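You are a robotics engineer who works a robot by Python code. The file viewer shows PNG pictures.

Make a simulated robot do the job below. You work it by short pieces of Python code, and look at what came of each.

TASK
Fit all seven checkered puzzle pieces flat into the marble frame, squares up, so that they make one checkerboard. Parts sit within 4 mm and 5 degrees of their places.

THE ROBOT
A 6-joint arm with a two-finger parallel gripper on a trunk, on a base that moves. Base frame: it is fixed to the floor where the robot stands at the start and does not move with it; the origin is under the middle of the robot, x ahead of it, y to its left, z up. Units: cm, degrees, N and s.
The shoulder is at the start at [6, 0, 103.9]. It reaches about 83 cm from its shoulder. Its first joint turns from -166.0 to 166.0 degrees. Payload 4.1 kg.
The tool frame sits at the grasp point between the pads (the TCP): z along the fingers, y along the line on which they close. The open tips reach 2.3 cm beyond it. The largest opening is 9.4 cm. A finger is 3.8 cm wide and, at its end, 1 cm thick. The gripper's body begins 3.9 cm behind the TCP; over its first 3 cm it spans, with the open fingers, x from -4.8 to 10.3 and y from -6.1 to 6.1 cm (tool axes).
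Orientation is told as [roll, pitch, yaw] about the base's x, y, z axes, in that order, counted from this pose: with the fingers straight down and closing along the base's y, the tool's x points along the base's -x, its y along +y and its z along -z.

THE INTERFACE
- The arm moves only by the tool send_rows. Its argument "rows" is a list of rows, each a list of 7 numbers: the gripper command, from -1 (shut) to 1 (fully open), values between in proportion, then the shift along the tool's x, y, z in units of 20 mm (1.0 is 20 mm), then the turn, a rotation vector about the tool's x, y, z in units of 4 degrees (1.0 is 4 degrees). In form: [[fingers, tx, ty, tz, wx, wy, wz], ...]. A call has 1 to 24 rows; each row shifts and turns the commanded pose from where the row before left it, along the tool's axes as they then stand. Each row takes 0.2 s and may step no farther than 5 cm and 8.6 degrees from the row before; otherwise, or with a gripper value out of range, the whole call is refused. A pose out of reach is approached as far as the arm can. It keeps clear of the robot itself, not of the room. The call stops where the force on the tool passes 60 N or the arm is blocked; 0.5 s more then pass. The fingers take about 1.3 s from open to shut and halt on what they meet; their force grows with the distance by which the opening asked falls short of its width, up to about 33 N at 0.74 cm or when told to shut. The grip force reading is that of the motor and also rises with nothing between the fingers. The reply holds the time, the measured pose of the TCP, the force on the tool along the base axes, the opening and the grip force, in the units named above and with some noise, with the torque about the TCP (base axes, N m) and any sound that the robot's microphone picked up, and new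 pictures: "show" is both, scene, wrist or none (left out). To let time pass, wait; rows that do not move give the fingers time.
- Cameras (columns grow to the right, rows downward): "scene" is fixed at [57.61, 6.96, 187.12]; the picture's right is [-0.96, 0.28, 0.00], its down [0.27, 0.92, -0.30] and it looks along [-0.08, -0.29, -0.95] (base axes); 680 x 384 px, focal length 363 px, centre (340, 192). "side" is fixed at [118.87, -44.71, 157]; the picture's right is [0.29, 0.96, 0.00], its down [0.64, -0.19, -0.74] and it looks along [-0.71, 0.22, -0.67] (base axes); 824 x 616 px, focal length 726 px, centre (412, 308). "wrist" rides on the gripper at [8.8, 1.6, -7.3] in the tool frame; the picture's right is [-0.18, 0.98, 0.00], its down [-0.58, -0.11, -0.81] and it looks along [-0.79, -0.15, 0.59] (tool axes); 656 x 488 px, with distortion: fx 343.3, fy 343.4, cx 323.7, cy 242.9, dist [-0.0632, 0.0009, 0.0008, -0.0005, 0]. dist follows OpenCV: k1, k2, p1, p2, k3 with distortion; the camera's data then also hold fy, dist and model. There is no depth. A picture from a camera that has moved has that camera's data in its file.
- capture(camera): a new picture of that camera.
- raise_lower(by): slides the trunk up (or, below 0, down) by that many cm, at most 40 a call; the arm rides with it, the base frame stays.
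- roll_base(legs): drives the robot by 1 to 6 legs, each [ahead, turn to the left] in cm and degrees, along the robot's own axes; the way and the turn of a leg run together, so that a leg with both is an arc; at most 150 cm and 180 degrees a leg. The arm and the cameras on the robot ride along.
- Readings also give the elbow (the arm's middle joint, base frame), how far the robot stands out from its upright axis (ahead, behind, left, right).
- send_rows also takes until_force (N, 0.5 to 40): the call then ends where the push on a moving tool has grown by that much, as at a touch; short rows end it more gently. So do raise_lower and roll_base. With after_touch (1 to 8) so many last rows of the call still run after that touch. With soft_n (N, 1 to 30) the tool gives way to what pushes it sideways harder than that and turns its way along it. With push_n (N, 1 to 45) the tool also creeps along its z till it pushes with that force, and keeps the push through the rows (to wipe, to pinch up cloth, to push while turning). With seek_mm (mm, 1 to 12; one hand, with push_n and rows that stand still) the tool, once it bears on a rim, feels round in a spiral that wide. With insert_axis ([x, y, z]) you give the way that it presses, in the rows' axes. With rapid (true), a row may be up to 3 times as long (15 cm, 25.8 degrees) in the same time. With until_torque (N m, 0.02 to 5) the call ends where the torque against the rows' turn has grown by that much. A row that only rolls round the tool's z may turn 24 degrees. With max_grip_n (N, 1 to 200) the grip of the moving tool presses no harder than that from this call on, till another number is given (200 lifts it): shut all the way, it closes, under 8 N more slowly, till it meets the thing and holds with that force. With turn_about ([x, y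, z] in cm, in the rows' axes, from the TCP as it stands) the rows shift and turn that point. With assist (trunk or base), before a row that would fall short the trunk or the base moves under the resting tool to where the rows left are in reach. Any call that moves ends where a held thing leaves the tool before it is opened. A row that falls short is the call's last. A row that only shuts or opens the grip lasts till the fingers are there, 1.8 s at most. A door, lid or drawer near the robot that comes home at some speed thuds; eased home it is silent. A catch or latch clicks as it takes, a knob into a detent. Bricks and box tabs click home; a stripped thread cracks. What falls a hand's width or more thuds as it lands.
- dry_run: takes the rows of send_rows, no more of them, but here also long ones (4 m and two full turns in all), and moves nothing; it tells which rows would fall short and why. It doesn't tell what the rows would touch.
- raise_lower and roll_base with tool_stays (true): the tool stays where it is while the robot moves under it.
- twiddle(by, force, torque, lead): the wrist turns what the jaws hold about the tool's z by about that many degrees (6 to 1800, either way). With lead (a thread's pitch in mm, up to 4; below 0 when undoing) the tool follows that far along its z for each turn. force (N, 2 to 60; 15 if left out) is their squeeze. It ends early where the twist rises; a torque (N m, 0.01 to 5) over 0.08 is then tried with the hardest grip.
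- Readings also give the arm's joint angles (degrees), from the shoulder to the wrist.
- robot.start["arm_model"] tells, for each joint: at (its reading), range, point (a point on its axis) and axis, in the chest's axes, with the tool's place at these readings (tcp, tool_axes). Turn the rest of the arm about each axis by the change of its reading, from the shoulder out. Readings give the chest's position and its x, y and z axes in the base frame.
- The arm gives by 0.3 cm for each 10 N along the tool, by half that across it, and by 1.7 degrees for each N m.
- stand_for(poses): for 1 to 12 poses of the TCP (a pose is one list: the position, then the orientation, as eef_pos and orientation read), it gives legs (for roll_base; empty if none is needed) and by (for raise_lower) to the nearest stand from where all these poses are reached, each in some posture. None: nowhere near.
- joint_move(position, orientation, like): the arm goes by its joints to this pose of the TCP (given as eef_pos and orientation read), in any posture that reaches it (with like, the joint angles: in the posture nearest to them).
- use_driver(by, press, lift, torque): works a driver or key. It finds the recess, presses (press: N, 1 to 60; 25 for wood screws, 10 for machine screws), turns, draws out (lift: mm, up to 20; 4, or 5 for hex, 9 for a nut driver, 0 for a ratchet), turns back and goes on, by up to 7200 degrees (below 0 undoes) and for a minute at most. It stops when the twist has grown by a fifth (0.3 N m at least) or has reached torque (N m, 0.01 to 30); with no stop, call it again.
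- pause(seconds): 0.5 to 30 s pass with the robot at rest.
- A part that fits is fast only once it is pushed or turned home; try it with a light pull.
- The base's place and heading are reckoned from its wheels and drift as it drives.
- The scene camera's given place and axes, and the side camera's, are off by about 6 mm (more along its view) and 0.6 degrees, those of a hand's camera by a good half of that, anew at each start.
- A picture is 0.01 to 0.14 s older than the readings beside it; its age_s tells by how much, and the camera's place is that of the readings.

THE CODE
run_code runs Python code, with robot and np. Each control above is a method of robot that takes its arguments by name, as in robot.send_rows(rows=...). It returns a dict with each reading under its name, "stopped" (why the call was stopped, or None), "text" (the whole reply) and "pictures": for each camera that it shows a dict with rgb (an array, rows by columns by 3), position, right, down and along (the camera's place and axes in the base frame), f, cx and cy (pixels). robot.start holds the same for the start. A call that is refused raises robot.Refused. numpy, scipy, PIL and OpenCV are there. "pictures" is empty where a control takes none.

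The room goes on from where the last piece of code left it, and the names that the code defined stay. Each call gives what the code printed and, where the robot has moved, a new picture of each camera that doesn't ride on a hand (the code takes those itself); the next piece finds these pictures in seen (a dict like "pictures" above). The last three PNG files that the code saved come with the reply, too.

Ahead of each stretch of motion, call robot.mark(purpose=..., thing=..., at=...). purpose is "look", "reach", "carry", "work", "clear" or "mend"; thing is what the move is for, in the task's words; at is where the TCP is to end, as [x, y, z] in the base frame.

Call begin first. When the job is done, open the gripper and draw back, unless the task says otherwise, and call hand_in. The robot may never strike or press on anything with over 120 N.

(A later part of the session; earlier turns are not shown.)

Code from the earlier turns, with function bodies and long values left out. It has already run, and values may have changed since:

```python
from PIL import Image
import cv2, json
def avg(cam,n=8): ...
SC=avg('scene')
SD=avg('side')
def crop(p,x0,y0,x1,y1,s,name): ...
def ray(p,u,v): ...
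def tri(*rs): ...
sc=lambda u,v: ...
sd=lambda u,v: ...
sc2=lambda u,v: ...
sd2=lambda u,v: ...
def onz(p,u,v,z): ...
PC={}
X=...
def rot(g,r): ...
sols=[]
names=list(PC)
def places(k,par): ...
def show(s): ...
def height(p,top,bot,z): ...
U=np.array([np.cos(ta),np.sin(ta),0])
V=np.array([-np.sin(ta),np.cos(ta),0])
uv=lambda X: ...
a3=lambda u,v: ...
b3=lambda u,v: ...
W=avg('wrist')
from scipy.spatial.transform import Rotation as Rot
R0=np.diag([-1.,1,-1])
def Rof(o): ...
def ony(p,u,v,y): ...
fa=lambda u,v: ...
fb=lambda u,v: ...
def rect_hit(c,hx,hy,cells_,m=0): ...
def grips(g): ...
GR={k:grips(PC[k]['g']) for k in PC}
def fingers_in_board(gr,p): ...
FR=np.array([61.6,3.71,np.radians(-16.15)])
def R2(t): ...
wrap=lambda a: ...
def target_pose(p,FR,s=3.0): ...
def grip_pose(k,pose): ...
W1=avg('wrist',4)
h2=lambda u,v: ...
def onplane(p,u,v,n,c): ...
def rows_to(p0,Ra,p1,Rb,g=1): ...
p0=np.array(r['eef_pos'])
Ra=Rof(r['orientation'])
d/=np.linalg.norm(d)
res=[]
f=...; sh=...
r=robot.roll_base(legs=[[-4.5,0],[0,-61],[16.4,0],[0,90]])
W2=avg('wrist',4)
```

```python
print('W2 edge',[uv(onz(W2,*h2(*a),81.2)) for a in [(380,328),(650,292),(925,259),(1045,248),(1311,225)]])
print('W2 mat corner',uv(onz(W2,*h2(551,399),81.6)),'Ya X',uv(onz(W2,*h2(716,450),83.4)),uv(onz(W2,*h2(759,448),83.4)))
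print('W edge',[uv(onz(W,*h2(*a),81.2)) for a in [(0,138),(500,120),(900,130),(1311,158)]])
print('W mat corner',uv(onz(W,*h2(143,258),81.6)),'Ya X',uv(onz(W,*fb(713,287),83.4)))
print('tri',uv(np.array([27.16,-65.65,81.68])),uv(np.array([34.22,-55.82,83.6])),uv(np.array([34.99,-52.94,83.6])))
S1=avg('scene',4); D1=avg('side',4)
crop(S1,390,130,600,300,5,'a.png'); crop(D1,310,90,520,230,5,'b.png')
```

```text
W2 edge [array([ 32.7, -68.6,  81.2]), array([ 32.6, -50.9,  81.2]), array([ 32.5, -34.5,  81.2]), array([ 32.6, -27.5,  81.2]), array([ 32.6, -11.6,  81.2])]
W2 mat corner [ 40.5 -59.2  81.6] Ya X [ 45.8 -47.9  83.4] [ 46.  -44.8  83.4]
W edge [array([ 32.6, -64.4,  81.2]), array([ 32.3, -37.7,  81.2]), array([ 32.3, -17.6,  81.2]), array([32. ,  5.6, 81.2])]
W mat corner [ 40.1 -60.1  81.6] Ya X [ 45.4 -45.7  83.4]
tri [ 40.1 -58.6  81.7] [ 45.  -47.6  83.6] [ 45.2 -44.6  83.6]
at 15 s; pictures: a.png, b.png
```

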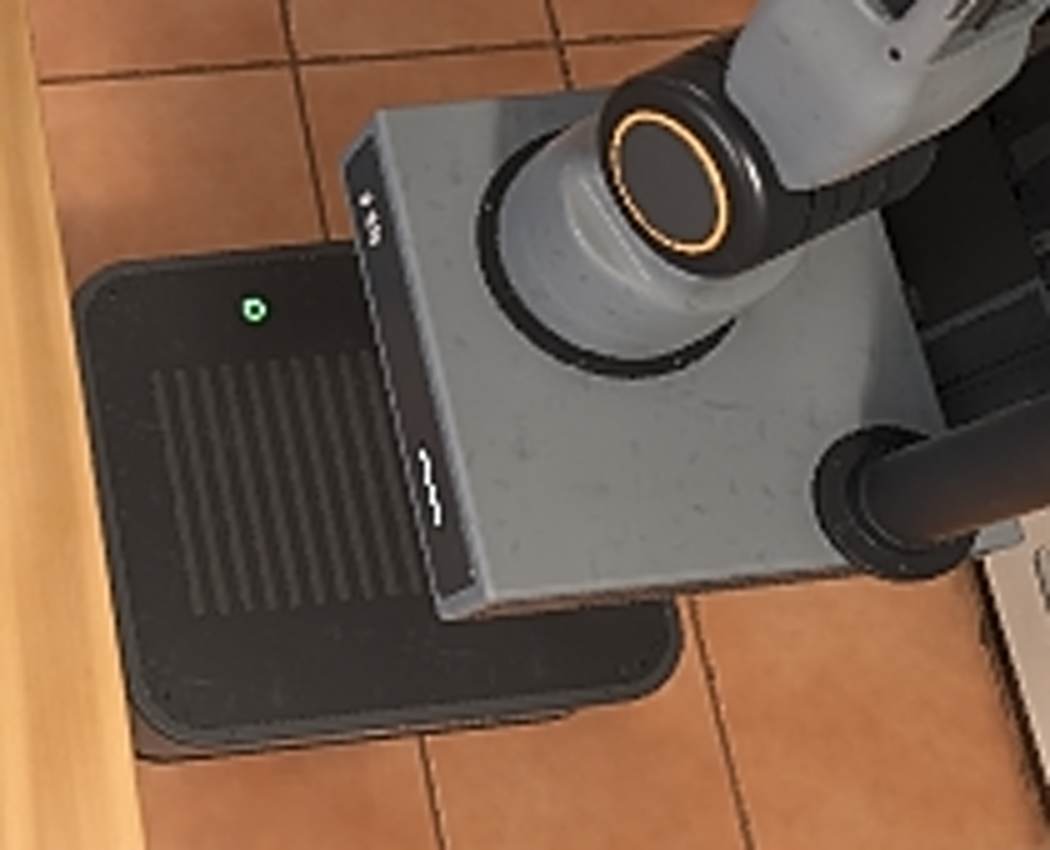

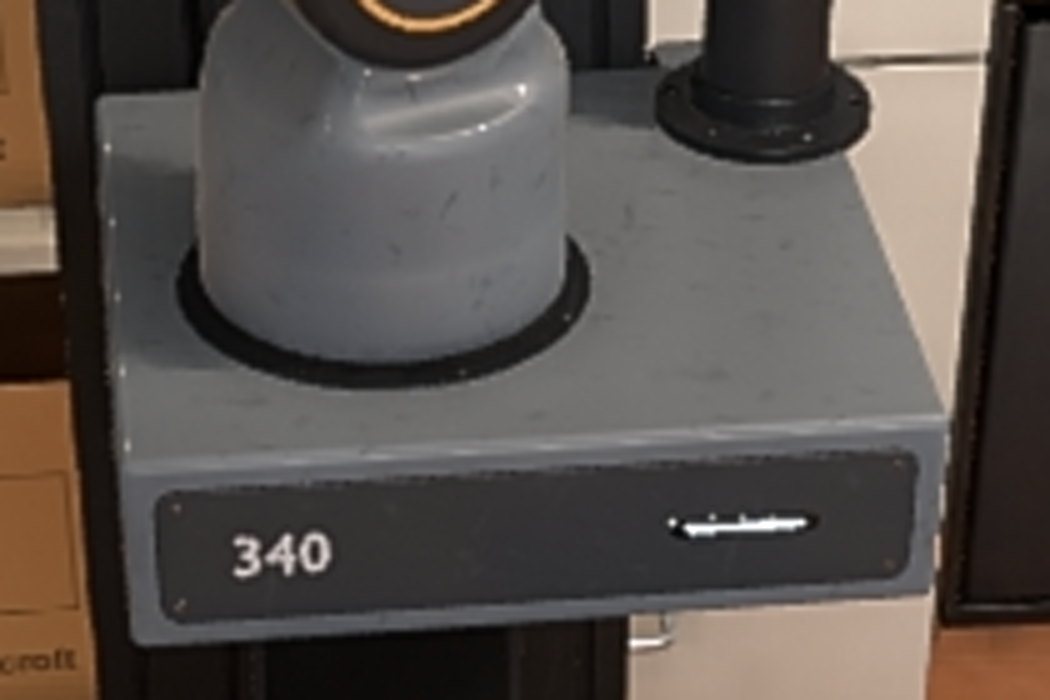

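```python
r=robot.roll_base(legs=[[11.2,-2.1]]); print(r['text'])
W3=avg('wrist',4); crop(W3,0,0,656,300,2,'a.png')
print(uv(np.array(r['chest position'])),np.degrees(np.arctan2(r['chest axes'][0][1],r['chest axes'][0][0])))
cur=r
```

```text
t: 16.5
eef_pos: [14.13, -53.1, 108.13]
orientation: [0.0, 0.0, -11.8]
wrist_force: [0.6, -0.1, -0.1]
moment: [0.02, 0.02, 0.0]
grip_width: 9.44
grasp_force: 0.0
joint angles: [70.6, 1.7, 0.0, 109.9, 0.0, 68.4, -70.6]
elbow: [9.88, -20.72, 135.0]
trunk travel left (down, up): [-46.9, 12.1]
robot x, y, heading: [3.46, -15.29, -12.0]
stands out: [25.9, 25.5, 26.8, 41.2]
chest position: [3.52, -14.96, 103.78]
chest axes: [[0.9788, -0.2049, 0.0003], [0.2049, 0.9788, 0.0], [-0.0003, 0.0, 1.0]]
stops so far: 1
[  6.5 -13.9 103.8] -11.823444606907515
at 16 s; pictures: scene, side, a.png
```

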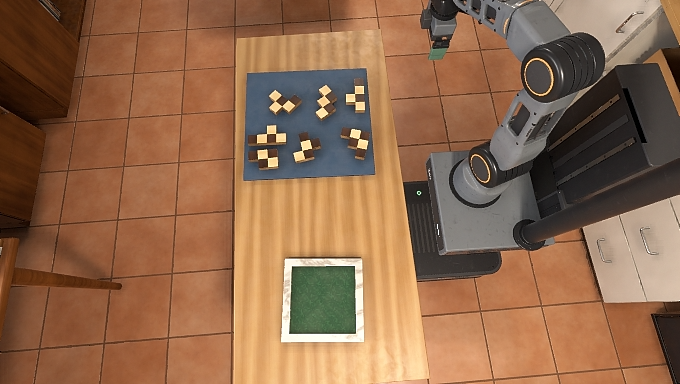

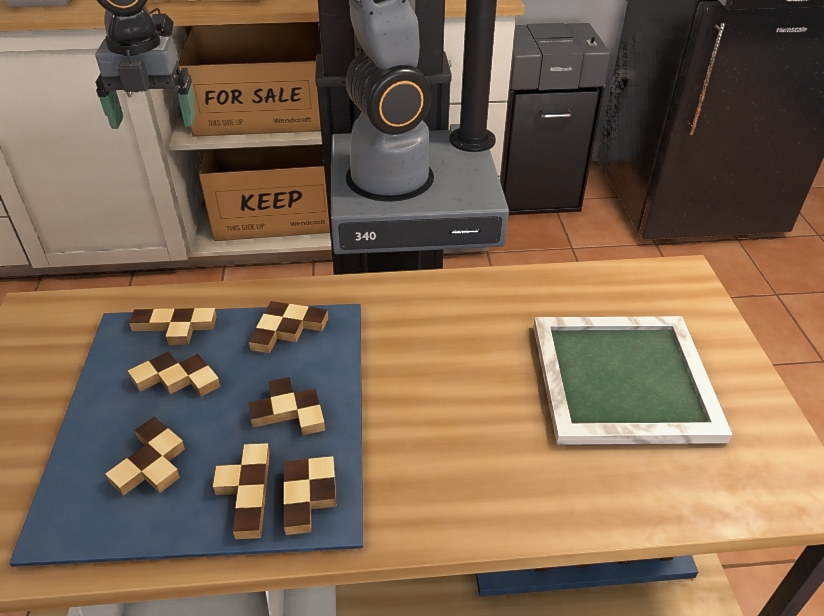

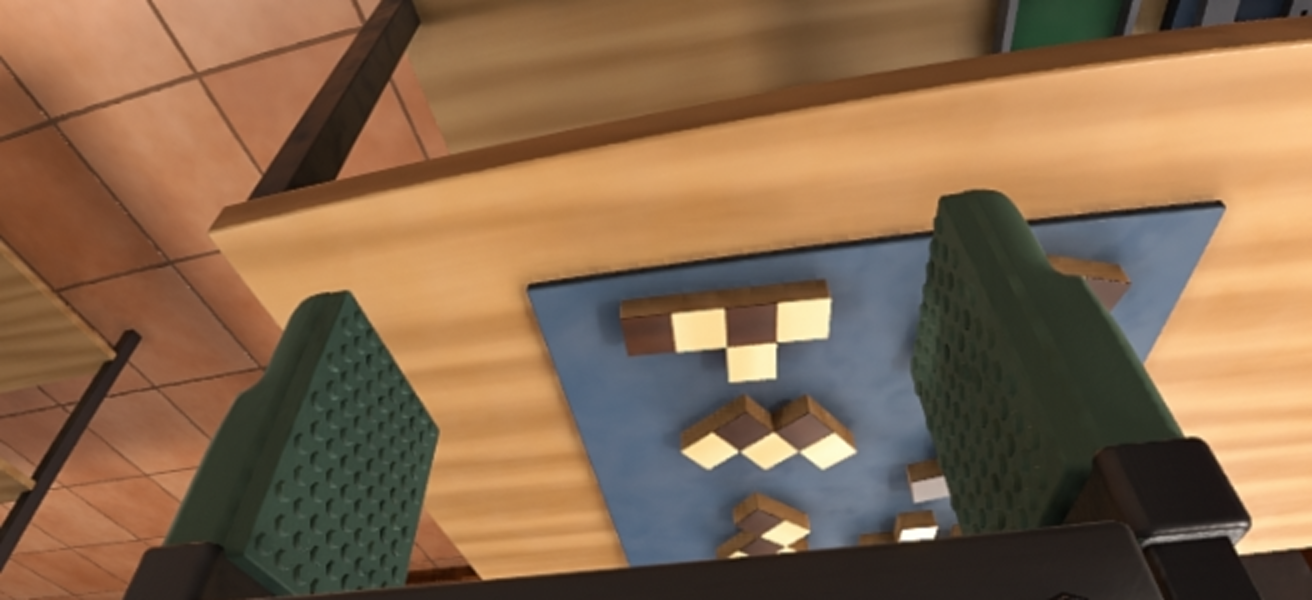

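```python
for w in (W,W1,W2,W3): print(w['position'],w['right'],w['along'])
def camR(p): 
    M=np.array([p['right'],p['down'],p['along']]).T; u_,_,vt=np.linalg.svd(M); return u_@vt
RC0=R0.T@camR(W); TC0=R0.T@(W['position']-np.array([18.34-0.08,-35.1-0.0,108.27]))
TC0=np.array([8.8,1.6,-7.3])
def tool_from_cam(p):
    Rt=camR(p)@RC0.T; return p['position']-Rt@TC0,Rt
def eul(R): return Rot.from_matrix(R@R0.T).as_euler('xyz',degrees=True)
print([ (tool_from_cam(w)[0].round(2),eul(tool_from_cam(w)[1]).round(2)) for w in (W,W1,W2,W3)])
CMD=dict(p=np.array([14.13,-53.1,108.22]),R=Rof([0,0,-11.82]),g=1.0)
gw=lambda w:float(np.clip(2*w/9.44-1,-1,1))
def mkrows(poses,p=None,R=None):
    p=CMD['p'] if p is None else p; R=CMD['R'] if R is None else R; rows=[]
    for q,Q,g in poses:
        rows.append([float(x) for x in rows_to(p,R,q,Q,g)]); p,R=np.array(q),Q
    return rows
LOG=[]
def run(poses,quiet=False,**kw):
    global cur
    r=robot.send_rows(rows=mkrows(poses),**kw); cur=r
    CMD.update(p=np.array(poses[-1][0],float),R=poses[-1][1],g=poses[-1][2])
    if r['stopped']: print('STOPPED',r['stopped']); CMD.update(p=np.array(r['eef_pos']),R=Rof(r['orientation']))
    LOG.append((CMD['p'].copy(),eul(CMD['R']),r))
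    if not quiet:
        print('cmd',CMD['p'].round(2),eul(CMD['R']).round(2),'| eef',r['eef_pos'],r['orientation'],'F',r['wrist_force'],'M',r['moment'],'w',r['grip_width'],r['grasp_force'],'q',r['joint angles'],'chest',r['chest position'])
        ex=[l for l in r['text'].split('\n') if l.split(':')[0] not in ('t','eef_pos','orientation','wrist_force','moment','grip_width','grasp_force','joint angles','elbow','trunk travel left (down, up)','robot x, y, heading','stands out','chest position','chest axes','stops so far')]
        if ex: print('   ',ex)
    return r
def prof(n):
    w=np.ones(n)
    if n>=3: w[0]=w[-1]=.5
    if n>=6: w[0]=w[-1]=.35; w[1]=w[-2]=.75
    return np.cumsum(w)/w.sum()
def line(p1,R1,g1=None,step=4.0,ast=8.0,start=None):
    p0,Ra,g0=start or (CMD['p'],CMD['R'],CMD['g']); g1=g0 if g1 is None else g1
    if np.isscalar(R1): R1=Rof([0,0,R1])
    p1=np.array(p1,float); rv=Rot.from_matrix(R1@Ra.T).as_rotvec(); L=np.linalg.norm(p1-p0); A=np.degrees(np.linalg.norm(rv))
    for n in range(1,60):
        s=prof(n); m=np.diff(np.r_[0,s]).max()
        if m*L<=step and m*A<=ast: break
    return [(p0+(p1-p0)*t,Rot.from_rotvec(rv*t).as_matrix()@Ra,g0+(g1-g0)*t) for t in s]
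SH=[]
def shot(n=6,name=None):
    p=avg('wrist',n); p['r']={k:v for k,v in cur.items() if k!='pictures'}; p['cmd']=(CMD['p'].copy(),CMD['R'].copy()); p['w']=cur['grip_width']
    SH.append(p); t,Rt=tool_from_cam(p); print('shot',len(SH)-1,'cam-tool',t.round(2),eul(Rt).round(2))
    if name: crop(p,0,0,656,310,2,name)
    return p
shot()
GRIP={'P':(0,6,(1.5,4.0)),'S':(0,6,(1.5,4.0)),'W':(1,6,(-1.0,1.5)),'Fb':(1,3,(-1.0,0)),'Ya':(0,3,(0,1.8)),'Fa':(0,6,(4.5,4.0)),'Yb':(1,6,(2.5,-1.5))}
print(grip_pose('P',PC['P']['pose']))
robot.mark(purpose='reach',thing='P-shaped checkered puzzle piece',at=[67.1,-39.3,85.0])
run(line([43,-45.6,102],-35)); shot(name='a.png');
```

```text
[  9.38 -33.43 115.56] [0.1837 0.983  0.0014] [ 0.7927 -0.1473 -0.5915]
[-14.88 -31.49 115.51] [ 7.826e-01  6.226e-01 -2.000e-04] [ 0.502  -0.6312 -0.5911]
[ -3.57 -47.43 115.46] [0.3489 0.9372 0.0016] [ 0.7559 -0.2804 -0.5915]
[  5.95 -49.64 115.49] [ 0.3822  0.9241 -0.0013] [ 0.7437 -0.3084 -0.5931]
[(array([ 18.18, -35.03, 108.26]), array([0., 0., 0.])), (array([ -9.28, -38.47, 108.21]), array([-9.000e-02, -1.000e-02, -4.091e+01])), (array([  4.83, -50.51, 108.16]), array([ 0.01,  0.  , -9.83])), (array([ 14.21, -53.03, 108.17]), array([ -0.13,   0.14, -11.88]))]
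shot 0 cam-tool [ 14.21 -53.03 108.17] [ -0.13   0.14 -11.88]
(array([ 67.09022432, -39.30655995]), np.float64(80.62922030955588))
cmd [ 43.  -45.6 102. ] [  0.   0. -35.] | eef [42.98, -45.22, 101.86] [-0.2, 0.3, -35.1] F [0.3, 0.1, 0.0] M [0.0, 0.02, -0.01] w 9.44 0.2 q [29.0, 18.3, 0.0, 99.9, -0.2, 62.0, -5.6] chest [3.53, -14.97, 103.78]
    ["joints allow a turn about the tool's z of: [170.0, -160.0]"]
shot 1 cam-tool [ 42.91 -45.32 101.86] [ -0.34   0.25 -35.03]
at 19 s; pictures: scene, side, a.png
```

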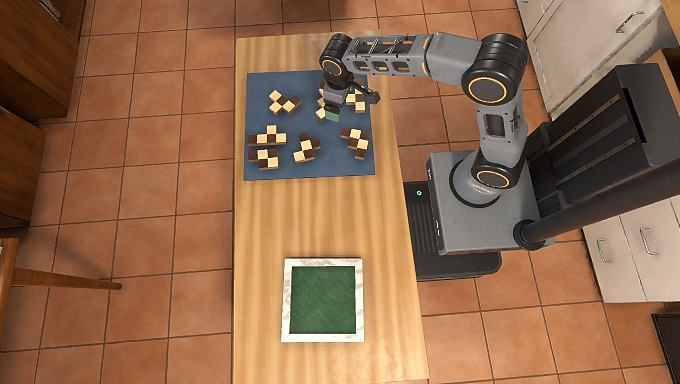

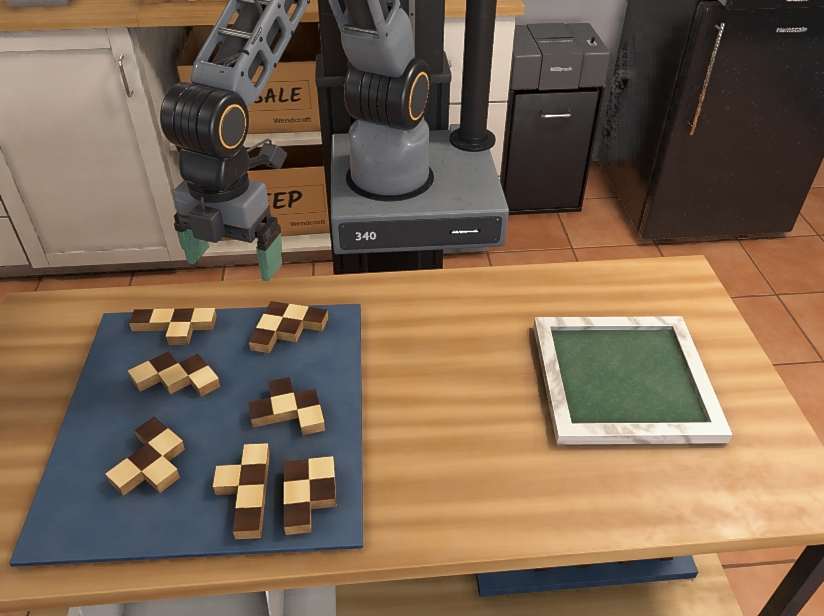

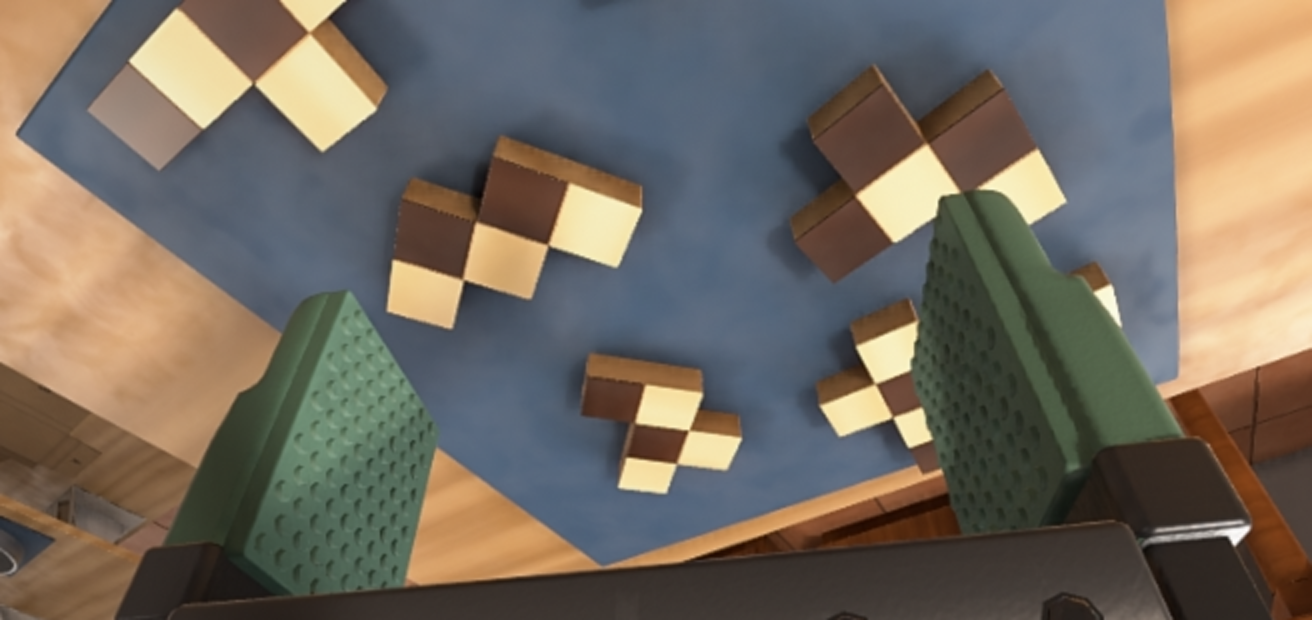

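```python
src=r'''
from scipy.ndimage import map_coordinates
def rv2R(v): return cv2.Rodrigues(np.asarray(v,float))[0]
def Rz(t): return np.array([[np.cos(t),-np.sin(t),0],[np.sin(t),np.cos(t),0],[0,0,1]])
# a model point is A@dims ; piece dims=(s,m,h) ; frame dims=(inner,outer,depth,height); origin on top face
def piece_model(k,n=7):
    g=PC[k]['g']; S=set(g); A=[];T=[];ty=[];N=[]
    for c in g:
        for d in ((1,0),(0,1),(-1,0),(0,-1)):
            t=(-d[1],d[0]); nb=(c[0]+d[0],c[1]+d[1]) in S
            if nb and d[0]+d[1]<0: continue
            for a in np.linspace(-.38,.38,n):
                x=c[0]+.5*d[0]+a*t[0]; y=c[1]+.5*d[1]+a*t[1]
                for kind in (('int',) if nb else ('top','bot')):
                    A.append([[x,0 if nb else -d[0],0],[y,0 if nb else -d[1],0],[0,0,-1 if kind=='bot' else 0]]); T.append([t[0],t[1],0]); ty.append(kind); N.append([d[0],d[1],0,0,0,0])
            if not nb and (c[0]+t[0],c[1]+t[1]) not in S:
                for z in (.25,.5,.75):
                    A.append([[c[0]+.5*(d[0]+t[0]),-d[0]-t[0],0],[c[1]+.5*(d[1]+t[1]),-d[1]-t[1],0],[0,0,-z]]); T.append([0,0,1]); ty.append('ver'); N.append([d[0],d[1],0,t[0],t[1],0])
    return dict(A=np.array(A,float),T=np.array(T,float),ty=np.array(ty),N=np.array(N,float),dk='pd')
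def frame_model(n=40):
    A=[];T=[];ty=[];N=[]
    for d in ((1,0),(0,1),(-1,0),(0,-1)):
        t=(-d[1],d[0])
        for a in np.linspace(-.48,.48,n):
            x=.5*d[0]+a*t[0]; y=.5*d[1]+a*t[1]
            for kind in ('fit','fib','fot','fob'):
                i=kind[1]=='i'
                A.append([[x*i,x*(not i),0,0],[y*i,y*(not i),0,0],[0,0,-(kind=='fib'),-(kind=='fob')]]); T.append([t[0],t[1],0]); ty.append(kind); sg=-1 if i else 1; N.append([sg*d[0],sg*d[1],0,0,0,0])
    return dict(A=np.array(A,float),T=np.array(T,float),ty=np.array(ty),N=np.array(N,float),dk='fd')
MOD={k:piece_model(k) for k in PC}; MOD['frame']=frame_model()
def boxes(k,X):
    if k=='frame':
        a,b,dp,h=X['fd']; a/=2;b/=2
        return [([a,-b,-h],[b,b,0]),([-b,-b,-h],[-a,b,0]),([-b,a,-h],[b,b,0]),([-b,-b,-h],[b,-a,0])]
    s,m,h=X['pd']; S=set(PC[k]['g']); out=[]
    for i,j in S:
        e=s/2-m; out.append(([i*s-e,j*s-e,-h],[i*s+e+s*((i+1,j) in S),j*s+e,0]))
        if (i,j+1) in S: out.append(([i*s-e,j*s-e,-h],[i*s+e+s*((i+1,j) in S and (i+1,j+1) in S),j*s+e+s,0]))
    return out
def toolpose(v,X):
    d=X[v['key']]; return v['tp']+d[:3],rv2R(d[3:])@v['tR']
def campose(v,X):
    if v['cam']=='wrist':
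        p,R=toolpose(v,X); e=X['he']; return p+R@(TC0+e[:3]),R@rv2R(e[3:])@RC0
    d=X[v['key']]; return v['p']['position']+d[:3],rv2R(d[3:])@v['cR']
def objpose(v,key,X):
    q=X[key]
    if key.startswith('held'):
        p,R=toolpose(v,X); R=R@R0; return p+R@q[[0,1,3]],R@rv2R([q[4],q[5],0])@Rz(q[2])
    if key.startswith('in'):
        f=X[v['fk']]; R=Rz(f[2]); return f[[0,1,3]]+R@np.array([q[0],q[1],q[3]+X['pd'][2]-X['fd'][2]]),R@rv2R([q[4],q[5],0])@Rz(q[2])
    if key.startswith('frame'): return q[[0,1,3]],Rz(q[2])
    return np.array([q[0],q[1],X['zt'][0]]),Rz(q[2])
def proj(v,X,Pw,cp=None):
    o,R=cp or campose(v,X); c=(Pw-o)@R; z=np.maximum(c[:,2],1e-3); x=c[:,0]/z;y=c[:,1]/z; p=v['p']
    if 'dist' in p:
        k1,k2,p1,p2,_=p['dist']; r2=np.minimum(x*x+y*y,3); f=1+k1*r2+k2*r2*r2; K=X['K']
        x,y=x*f+2*p1*x*y+p2*(r2+2*x*x),y*f+p1*(r2+2*y*y)+2*p2*x*y
        return np.c_[(p['f']+K[0])*x+p['cx']+K[1],(p['fy']+K[0])*y+p['cy']+K[2]]
    return np.c_[p['f']*x+p['cx'],p['f']*y+p['cy']]
def hit(o,P,lo,hi,eps):
    d=P-o; d=np.where(abs(d)<1e-9,1e-9,d); a=(np.array(lo)+eps-o)/d;b=(np.array(hi)-eps-o)/d
    t0=np.minimum(a,b).max(1);t1=np.maximum(a,b).min(1); return (t0<t1)&(t0<1)&(t1>0)
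FO_=np.array([8.8,1.45,-7.3])
def unmasked(v,X,Pw,px,cp):
    H,Wd=v['im'].shape[:2]; ok=(px[:,0]>5)&(px[:,0]<Wd-6)&(px[:,1]>4)&(px[:,1]<H-6)&(((Pw-cp[0])@cp[1])[:,2]>1)
    if v['cam']=='wrist':
        ok&=px[:,1]<297-(px[:,0]-90)*0.088
        D=FO_+((Pw-cp[0])@cp[1])@RC0.T; w=v['p']['w']/2
        for sg in (-1,1):
            for lo,hi in (([-1.15,w-.08,-3.3],[2.85,w+1.25,2.2]),([-1.15,w-.08,-3.3],[2.85,w+1.7,0.7]),([-1.2,w-.08,-6],[3.0,w+2.2,-2.2])):
                lo=list(lo);hi=list(hi)
                if sg<0: lo[1],hi[1]=-hi[1],-lo[1]
                ok&=~hit(FO_,D,lo,hi,0)
    if 'mask' in v: ok&=v['mask'](px)
    return ok
def mkview(p,cam,key,objs,fk='frame'):
    v=dict(p=p,cam=cam,key=key,objs=dict(objs),im=p['rgb'].astype(np.float32),fk=fk,cR=camR(p))
    if cam=='wrist':
        t,R=tool_from_cam(p); v['tp']=(t+np.array(p['r']['eef_pos']))/2; Rb=Rof(p['r']['orientation'])
        v['tR']=rv2R(Rot.from_matrix(Rb@R.T).as_rotvec()/2)@R
        X[key]=np.zeros(6); PRI[key]=(np.zeros(6),np.r_[[.06]*3,[np.radians(.1)]*3])
    return v
def visible(v,X):
    cp=campose(v,X); out={}; ob={k:objpose(v,key,X) for k,key in v['objs'].items()}; bx={k:boxes(k,X) for k in ob}
    for k in ob:
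        M=MOD[k]; p,R=ob[k]; Pw=(M['A']@X[M['dk']])@R.T+p; px=proj(v,X,Pw,cp); ok=unmasked(v,X,Pw,px,cp)
        if not ok.any(): continue
        e=cp[0]-Pw; e/=np.linalg.norm(e,axis=1)[:,None]; f1=((M['N'][:,:3]@R.T)*e).sum(1); f2=((M['N'][:,3:]@R.T)*e).sum(1)
        ty=M['ty']; ok&=~((ty=='ver')&(f1*f2>0))
        tg=proj(v,X,Pw+.02*M['T']@R.T,cp)-px; tg/=np.linalg.norm(tg,axis=1)[:,None]+1e-12; nr=np.c_[-tg[:,1],tg[:,0]]
        hh=np.where(np.isin(ty,('fit','fib')),X['fd'][2],1.7)
        wpx=abs(((proj(v,X,Pw+[0,0,.02],cp)-px)*nr).sum(1))*50*hh
        ok&=~(np.isin(ty,('bot','fib','fob'))&((f1<0)|(wpx<4)))
        ok&=~(np.isin(ty,('top','fit','fot'))&(f1>0)&(wpx<3)&(wpx>.3))
        for q in ob:
            pq,Rq=ob[q]; o=(cp[0]-pq)@Rq; idx=np.where(ok)[0]; L=(Pw[idx]-pq)@Rq
            for lo,hi in bx[q]: ok[idx[hit(o,L,lo,hi,0.01 if q==k else np.array([-.04,-.04,-.02]))]]=False
        if ok.any(): out[k]=(np.where(ok)[0],px[ok],nr[ok],tg[ok])
    return out
SIG={'int':.25,'top':.35,'bot':.7,'ver':.5,'fit':.35,'fib':.7,'fot':.5,'fob':1.0}
def observe(v,X,rad=3):
    v['obs']={}
    for k,(idx,px,nr,tg) in visible(v,X).items():
        ds=np.arange(-rad-2,rad+2.01,.25); ts=np.array([-2,-1,0,1,2.]) if v['cam']=='wrist' else np.array([-.5,.5])
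        Q=px[:,None,None]+ds[None,:,None,None]*nr[:,None,None]+ts[None,None,:,None]*tg[:,None,None]
        pr=np.stack([map_coordinates(v['im'][...,c],[Q[...,1],Q[...,0]],order=1,mode='nearest').mean(2) for c in range(3)],-1)
        G=pr[:,4:]-pr[:,:-4]; dd=ds[2:-2]; g=np.linalg.norm(G,axis=2)
        sc_=g*np.exp(-.5*(dd/rad)**2)*(abs(dd)<=rad); sc_[:,1:-1]*=(g[:,1:-1]>=g[:,2:])&(g[:,1:-1]>=g[:,:-2]); j=sc_.argmax(1); ar=np.arange(len(j)); gm=g[ar,j]
        dr=G[ar,j]/(gm[:,None]+1e-6); gp=(G*dr[:,None]).sum(2); w=np.maximum(gp-.4*gm[:,None],0)*(abs(dd[None]-dd[j][:,None])<=1.6)
        off=(w*dd).sum(1)/(w.sum(1)+1e-9); ok=(gm>12)&(sc_.max(1)>0)
        sg=np.array([SIG[t] for t in MOD[k]['ty'][idx]])*np.sqrt(1+(30/np.maximum(gm,1))**2)
        br=np.clip(G[ar,j].sum(1)/250,-1,1)
        v['obs'][k]=dict(idx=idx[ok],q=(px+off[:,None]*nr)[ok],n=nr[ok],sg=sg[ok],br=br[ok],A=MOD[k]['A'][idx[ok]])
def resid(v,X,raw=False):
    cp=campose(v,X); out={}
    for k,o in v['obs'].items():
        p,R=objpose(v,v['objs'][k],X); px=proj(v,X,(o['A']@X[MOD[k]['dk']])@R.T+p,cp)
        e=((px-o['q'])*o['n']).sum(1)-X['b_'+v['cam']][0]*o['br']; out[k]=e if raw else e/o['sg']*v.get('wt',1)
    return out if raw else (np.concatenate(list(out.values())) if out else np.zeros(0))
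def deps(v): return set([v['key'],'pd','fd','zt','b_'+v['cam'],v['fk']]+[v['objs'][k] for k in v['obs']]+(['he','K'] if v['cam']=='wrist' else []))
def solve(views,free,rads=(4,2.5,1.5),its=3,pri={}):
    free=list(dict.fromkeys(free)); ix={};n=0
    for k in free: ix[k]=np.arange(n,n+len(X[k])); n+=len(X[k])
    for rad in rads:
        for v in views: observe(v,X,rad if v['cam']=='wrist' else min(rad,3.5))
        for it in range(its):
            H=np.zeros((n,n));b=np.zeros(n)
            for k in free:
                mu,sg=pri.get(k) or PRI.get(k) or (X[k],np.ones(len(X[k]))); H[ix[k],ix[k]]+=1/sg**2; b[ix[k]]+=(X[k]-mu)/sg**2
            for v in views:
                r0=resid(v,X)
                if not len(r0): continue
                cols=[];J=[]
                for k in deps(v)&set(free):
                    for i in range(len(X[k])):
                        X[k][i]+=1e-5; J.append((resid(v,X)-r0)/1e-5); X[k][i]-=1e-5; cols.append(ix[k][i])
                if not cols: continue
                J=np.array(J).T; w=.25/(1+(r0/v.get('wt',1)/max(1.5,rad*.8))**2)
                H[np.ix_(cols,cols)]+=J.T@(J*w[:,None]); b[cols]+=J.T@(w*r0)
            d=-np.linalg.solve(H,b)
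            for k in free: X[k]=X[k]+d[ix[k]]
    C=np.linalg.inv(H); return {k:np.sqrt(np.diag(C)[ix[k]]) for k in free}
def stats(v): return {k:(len(e),round(float(np.median(abs(e))),2)) for k,e in resid(v,X,True).items() if len(e)}
def draw(v,name,box=None,s=2):
    x0,y0,x1,y1=box or (0,0,656,310); im=cv2.resize(v['p']['rgb'][y0:y1,x0:x1],None,fx=s,fy=s,interpolation=cv2.INTER_CUBIC)
    for k,(idx,px,nr,tg) in visible(v,X).items():
        for q,t in zip(px,MOD[k]['ty'][idx]):
            c=((q-[x0,y0]+.5)*s-.5)*16; cv2.circle(im,(int(c[0]),int(c[1])),20,(255,0,0) if t in('int','top','fit','fot') else (0,255,255),-1,cv2.LINE_AA,4)
    Image.fromarray(im).save(name)
'''
exec(src)
X={'pd':np.array([3.0,0.05,1.78]),'fd':np.array([18.1,22.1,.85,1.75]),'zt':np.array([83.4]),'he':np.array([-.6,-.15,.2,0,0,0]),'K':np.zeros(3),
   'b_wrist':np.zeros(1),'b_side':np.zeros(1),'b_scene':np.zeros(1),'side':np.zeros(6),'scene':np.zeros(6),'frame':np.r_[FR,82.98]}
for k in PC: X['mat'+k]=PC[k]['pose'].copy()
PRI={'he':(np.zeros(6),np.r_[[.5]*3,[np.radians(.4)]*3]),'K':(np.zeros(3),np.array([1,1,1.])),'side':(np.zeros(6),np.r_[[1.]*3,[np.radians(.7)]*3]),'scene':(np.zeros(6),np.r_[[1.]*3,[np.radians(.7)]*3])}
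OBJ={k:'mat'+k for k in PC}; OBJ['frame']='frame'
vD=mkview(SD,'side','side',OBJ); vS=mkview(SC,'scene','scene',OBJ)
solve([vD],list(OBJ.values()),rads=(3,2),pri={'frame':(X['frame'].copy(),np.array([1,1,1,.01]))})
solve([vS],['scene'],rads=(3.5,3.5,3,2))
sd_=solve([vD,vS],list(OBJ.values())+['scene','side','pd','fd','zt','b_side','b_scene'],rads=(2,1.5,1.2))
for k in sd_: print(k,X[k].round(3),sd_[k].round(3))
print(stats(vD),stats(vS))
draw(vD,'a.png',(90,285,370,555),4); draw(vS,'b.png',(235,55,390,355),4)
```

```text
matYa [ 31.664 -60.171  -0.262] [0.396 0.394 0.008]
matS [ 35.782 -40.776  -0.507] [0.357 0.35  0.008]
matW [ 43.36  -60.295   0.39 ] [0.363 0.367 0.008]
matFa [ 5.1409e+01 -4.2731e+01 -1.2000e-02] [0.323 0.323 0.008]
matFb [ 53.859 -59.527   0.576] [0.347 0.352 0.008]
matYb [ 61.412 -47.473  -0.23 ] [0.324 0.325 0.008]
matP [ 65.263 -43.031  -0.164] [0.324 0.323 0.008]
frame [61.644  3.423 -0.28  82.808] [0.421 0.44  0.007 0.596]
scene [ 0.051  0.185  0.469 -0.005  0.001  0.001] [0.534 0.518 0.673 0.003 0.003 0.006]
side [-0.288 -0.218 -0.518  0.004 -0.003  0.001] [0.538 0.527 0.55  0.002 0.001 0.007]
pd [3.01  0.026 1.697] [0.022 0.008 0.032]
fd [18.163 22.114  0.818  1.727] [0.132 0.161 1.    0.073]
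zt [83.365] [0.594]
b_side [0.199] [0.031]
b_scene [0.128] [0.03]
{'Ya': (155, 0.11), 'S': (174, 0.11), 'W': (124, 0.06), 'Fa': (132, 0.09), 'Fb': (141, 0.05), 'Yb': (106, 0.12), 'P': (104, 0.08), 'frame': (333, 0.11)} {'Ya': (85, 0.1), 'S': (117, 0.13), 'W': (82, 0.07), 'Fa': (100, 0.1), 'Fb': (79, 0.06), 'Yb': (79, 0.15), 'P': (79, 0.14), 'frame': (240, 0.09)}
at 19 s; pictures: a.png, b.png
```

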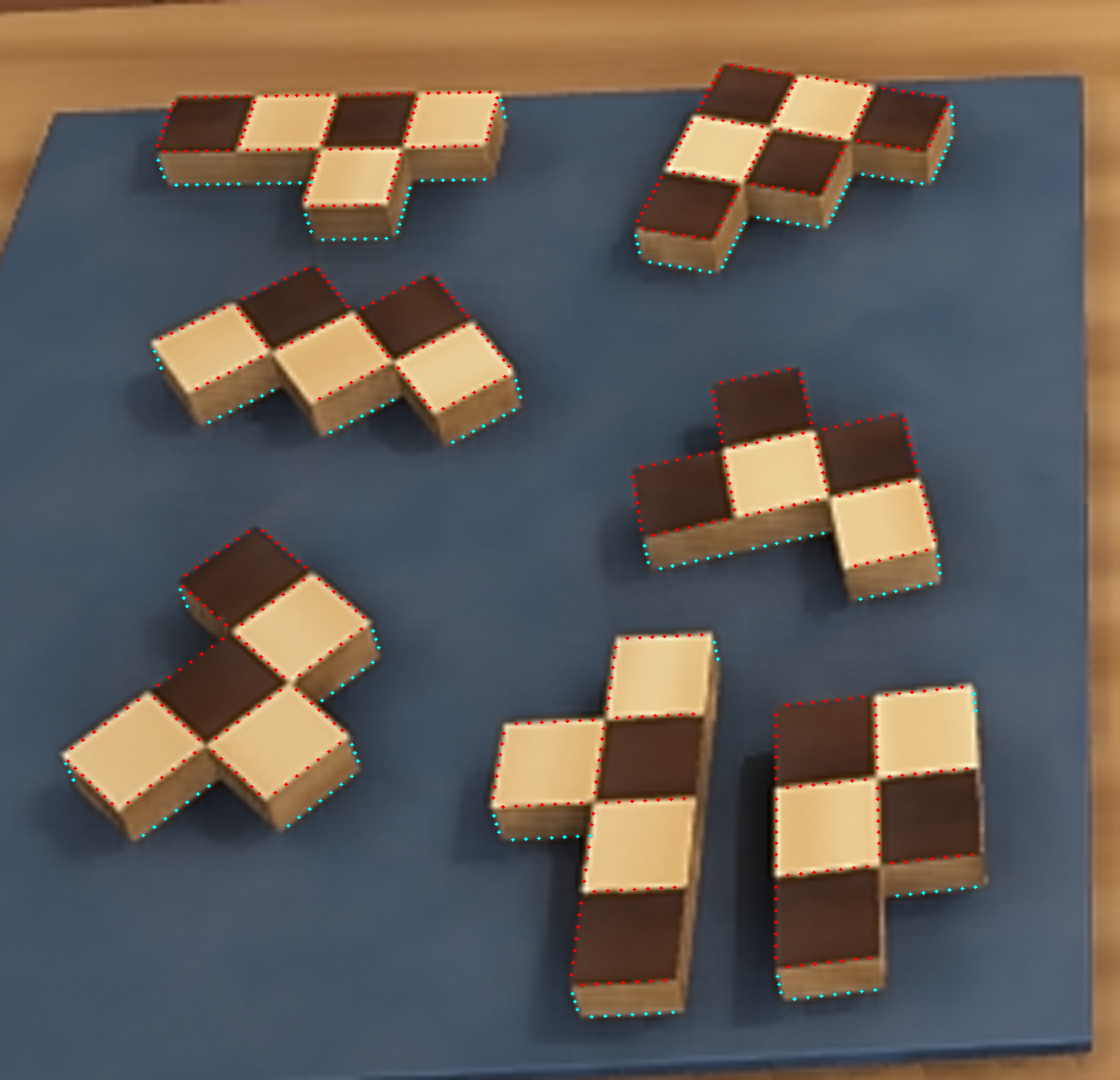

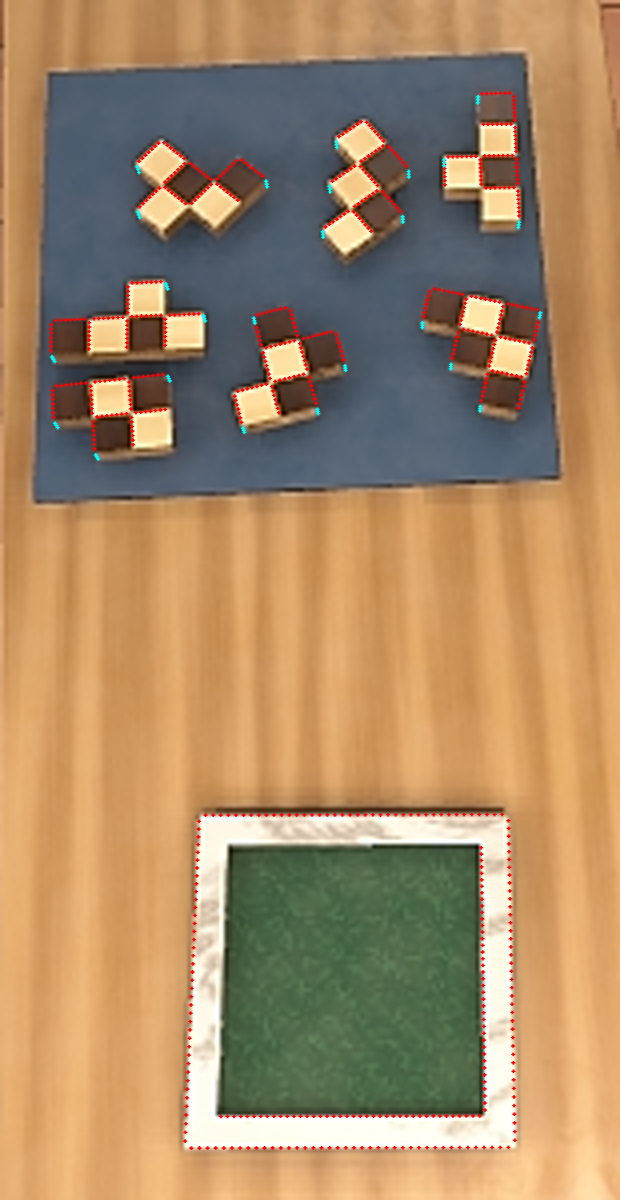

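```python
run(line([60,-41.2,96],-72,gw(8.5))); shot(name='a.png')
run(line([67.2,-39.3,89.5],-99.4,gw(7.6))); shot(name='b.png');
```

```text
cmd [ 60.  -41.2  96. ] [  0.   0. -72.] | eef [60.27, -41.11, 95.85] [-0.2, 0.1, -72.0] F [0.3, -0.5, -0.1] M [0.02, 0.02, 0.01] w 8.51 0.1 q [14.3, 44.3, 0.0, 69.2, -0.1, 66.8, 46.0] chest [3.52, -14.96, 103.78]
    ["joints allow a turn about the tool's z of: [120.0, -210.0]"]
shot 2 cam-tool [ 60.18 -41.    95.93] [ -0.26   0.1  -72.06]
cmd [ 67.2 -39.3  89.5] [  0.    0.  -99.4] | eef [67.22, -39.25, 89.39] [-0.1, 0.1, -99.4] F [0.3, 0.5, 0.5] M [0.01, -0.01, 0.0] w 7.6 0.1 q [9.9, 62.7, 0.0, 46.7, 0.0, 70.6, 77.7] chest [3.52, -14.96, 103.78]
    ["joints allow a turn about the tool's z of: [90.0, -250.0]"]
shot 3 cam-tool [ 67.16 -39.3   89.48] [ -0.19  -0.13 -99.38]
at 22 s; pictures: scene, side, a.png, b.png
```

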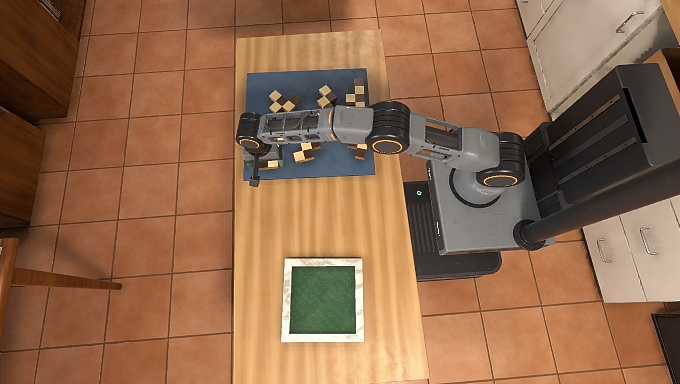

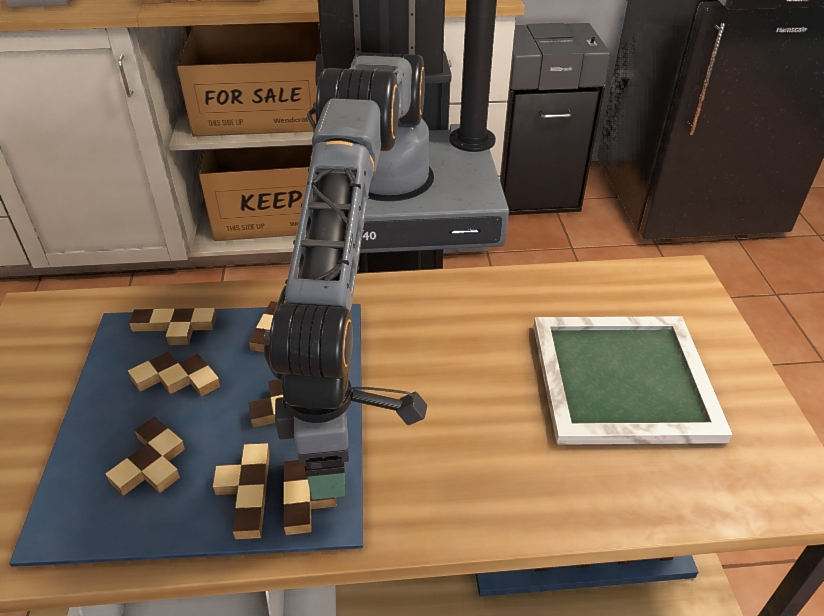

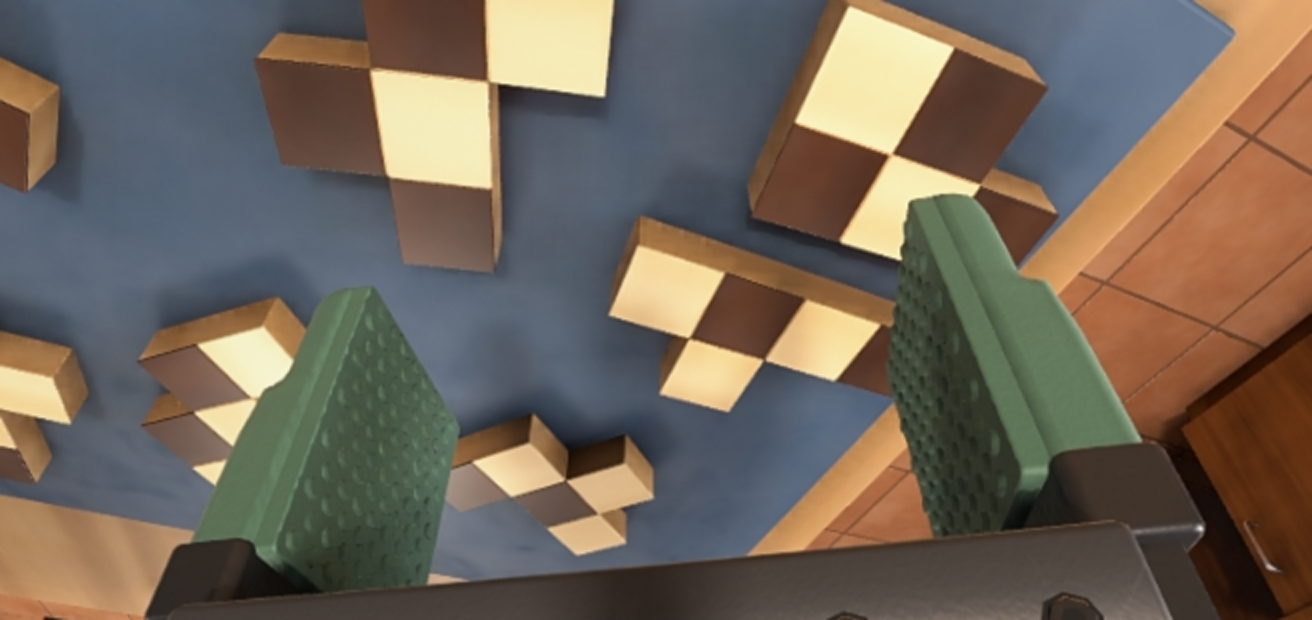

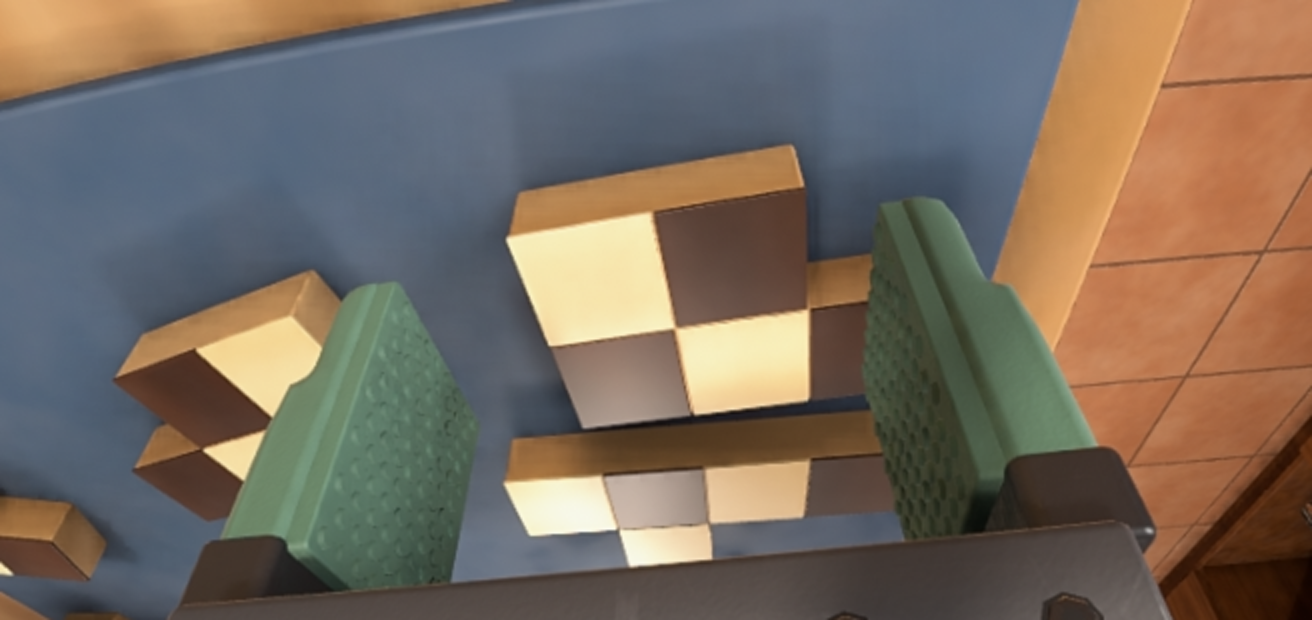

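```python
def coarse(v,R=1.2,Rz_=0.6,st=.15,keys=None):
    # shift of the camera that best lays the model's inner edges on the picture's edges
    g=cv2.GaussianBlur(v['im'],(0,0),2.0); gx=cv2.Sobel(g,cv2.CV_32F,1,0); gy=cv2.Sobel(g,cv2.CV_32F,0,1)
    Pw=[];N=[]
    for k,(idx,px,nr,tg) in visible(v,X).items():
        if v['objs'][k].startswith('held'): continue
        p,Rk=objpose(v,v['objs'][k],X); m=np.isin(MOD[k]['ty'][idx],('int','top','fit','fot','fib')); Pw.append((MOD[k]['A'][idx[m]]@X[MOD[k]['dk']])@Rk.T+p); N.append(nr[m])
    Pw=np.vstack(Pw);N=np.vstack(N); o,Rc=campose(v,X); best=(-1,None)
    for dx in np.arange(-R,R+.01,st):
      for dy in np.arange(-R,R+.01,st):
        for dz in np.arange(-Rz_,Rz_+.01,st):
            px=np.round(proj(v,X,Pw,(o+[dx,dy,dz],Rc))).astype(int); a=px[:,0].clip(0,655);b=px[:,1].clip(0,487)
            s=np.sqrt(np.linalg.norm(gx[b,a]*N[:,:1]+gy[b,a]*N[:,1:],axis=1)).sum()
            if s>best[0]: best=(s,np.array([dx,dy,dz]))
    X[v['key']][:3]+=best[1]; return best[1]
LOOSE=(np.zeros(6),np.r_[[2.]*3,[.02]*3])
VW=[]
for i in range(4):
    v=mkview(SH[i],'wrist','s%d'%i,OBJ); c=coarse(v); solve([v],[v['key']],rads=(6,4,3,2),pri={v['key']:LOOSE}); print(i,c.round(2),X[v['key']].round(3),stats(v)); VW.append(v)
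vD['wt']=.7; vS['wt']=.7
ALL=list(OBJ.values())+['scene','side','pd','fd','zt','b_side','b_scene','b_wrist','he']
solve([vD,vS]+VW,ALL+[v['key'] for v in VW],rads=(2,),its=8)
sd_=solve([vD,vS]+VW,ALL+[v['key'] for v in VW],rads=(2,1.5,1.2))
np.set_printoptions(suppress=True,linewidth=160)
for k in sd_: print(k,X[k].round(4),sd_[k].round(3))
for v in [vD,vS]+VW: print(stats(v))
draw(VW[2],'a.png'); draw(VW[3],'b.png',(230,60,460,290),5); crop(SH[3],230,60,460,290,5,'c.png')
```

```text
0 [-0.15  0.15 -0.6 ] [-0.059  0.317 -1.079 -0.004 -0.007 -0.005] {'Ya': (142, 0.13), 'W': (156, 0.16), 'Fa': (19, 0.08), 'Fb': (81, 0.16), 'Yb': (24, 0.22)}
1 [-0.  -0.  -0.6] [ 0.068 -0.105 -1.03  -0.005 -0.003 -0.005] {'Ya': (92, 0.17), 'W': (134, 0.19), 'Fa': (109, 0.26), 'Fb': (122, 0.18), 'Yb': (85, 0.13)}
2 [-0.15 -0.   -0.6 ] [-0.022 -0.265 -1.054 -0.005  0.    -0.004] {'Ya': (56, 0.24), 'S': (22, 0.39), 'W': (69, 0.23), 'Fa': (114, 0.27), 'Fb': (128, 0.14), 'Yb': (135, 0.15), 'P': (114, 0.25)}
3 [ 0.15 -0.   -0.6 ] [ 0.037 -0.346 -1.047 -0.002  0.002 -0.004] {'S': (33, 0.43), 'Fa': (64, 0.27), 'Yb': (116, 0.31), 'P': (112, 0.28)}
matYa [ 31.916  -60.2542  -0.2528] [0.095 0.094 0.004]
matS [ 35.8795 -40.8751  -0.4975] [0.122 0.121 0.006]
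matW [ 43.5844 -60.2649   0.3991] [0.076 0.075 0.004]
matFa [ 51.4608 -42.6619  -0.0069] [0.103 0.102 0.003]
matFb [ 54.0523 -59.3976   0.5835] [0.07  0.07  0.004]
matYb [ 61.4829 -47.3131  -0.2209] [0.094 0.093 0.004]
matP [ 65.2828 -42.8525  -0.1567] [0.107 0.106 0.003]
frame [61.2934  3.3916 -0.2717 83.8097] [0.237 0.236 0.004 0.379]
scene [-0.0886  0.2112  1.0436 -0.0055  0.0033  0.0093] [0.479 0.417 0.468 0.003 0.004 0.003]
side [-0.3954  0.5237  0.2402  0.0031 -0.0025  0.0103] [0.222 0.246 0.391 0.001 0.001 0.003]
pd [2.9996 0.0221 1.6772] [0.009 0.004 0.014]
fd [18.0905 22.0259  0.8175  1.7238] [0.067 0.083 1.    0.103]
zt [84.3605] [0.367]
b_side [0.1961] [0.041]
b_scene [0.1225] [0.042]
b_wrist [0.1608] [0.03]
he [-0.7375 -0.1682  0.3263  0.0015 -0.0046 -0.0044] [0.135 0.134 0.358 0.001 0.001 0.003]
s0 [ 0.0007  0.036   0.0161  0.0003 -0.0016  0.0004] [0.054 0.056 0.051 0.001 0.001 0.001]
s1 [ 0.0249 -0.0417  0.003  -0.0004 -0.0003 -0.0003] [0.044 0.046 0.039 0.001 0.001 0.001]
s2 [-0.06    0.0081 -0.0197  0.      0.0003 -0.0003] [0.039 0.039 0.035 0.001 0.001 0.001]
s3 [ 0.0361 -0.0051 -0.004   0.0015 -0.0001  0.0004] [0.051 0.051 0.04  0.001 0.001 0.001]
{'Ya': (155, 0.12), 'S': (174, 0.1), 'W': (124, 0.06), 'Fa': (132, 0.1), 'Fb': (141, 0.06), 'Yb': (106, 0.12), 'P': (104, 0.1), 'frame': (332, 0.11)}
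{'Ya': (85, 0.1), 'S': (116, 0.13), 'W': (81, 0.06), 'Fa': (100, 0.09), 'Fb': (79, 0.06), 'Yb': (79, 0.14), 'P': (79, 0.14), 'frame': (240, 0.09)}
{'Ya': (142, 0.12), 'W': (154, 0.08), 'Fa': (19, 0.2), 'Fb': (80, 0.1), 'Yb': (24, 0.37)}
{'Ya': (92, 0.11), 'W': (134, 0.12), 'Fa': (110, 0.12), 'Fb': (120, 0.08), 'Yb': (85, 0.06)}
{'Ya': (55, 0.19), 'S': (22, 0.44), 'W': (69, 0.13), 'Fa': (110, 0.18), 'Fb': (128, 0.12), 'Yb': (134, 0.07), 'P': (114, 0.19)}
{'S': (33, 0.55), 'Fa': (64, 0.26), 'Yb': (115, 0.31), 'P': (109, 0.2)}
at 22 s; pictures: a.png, b.png, c.png
```

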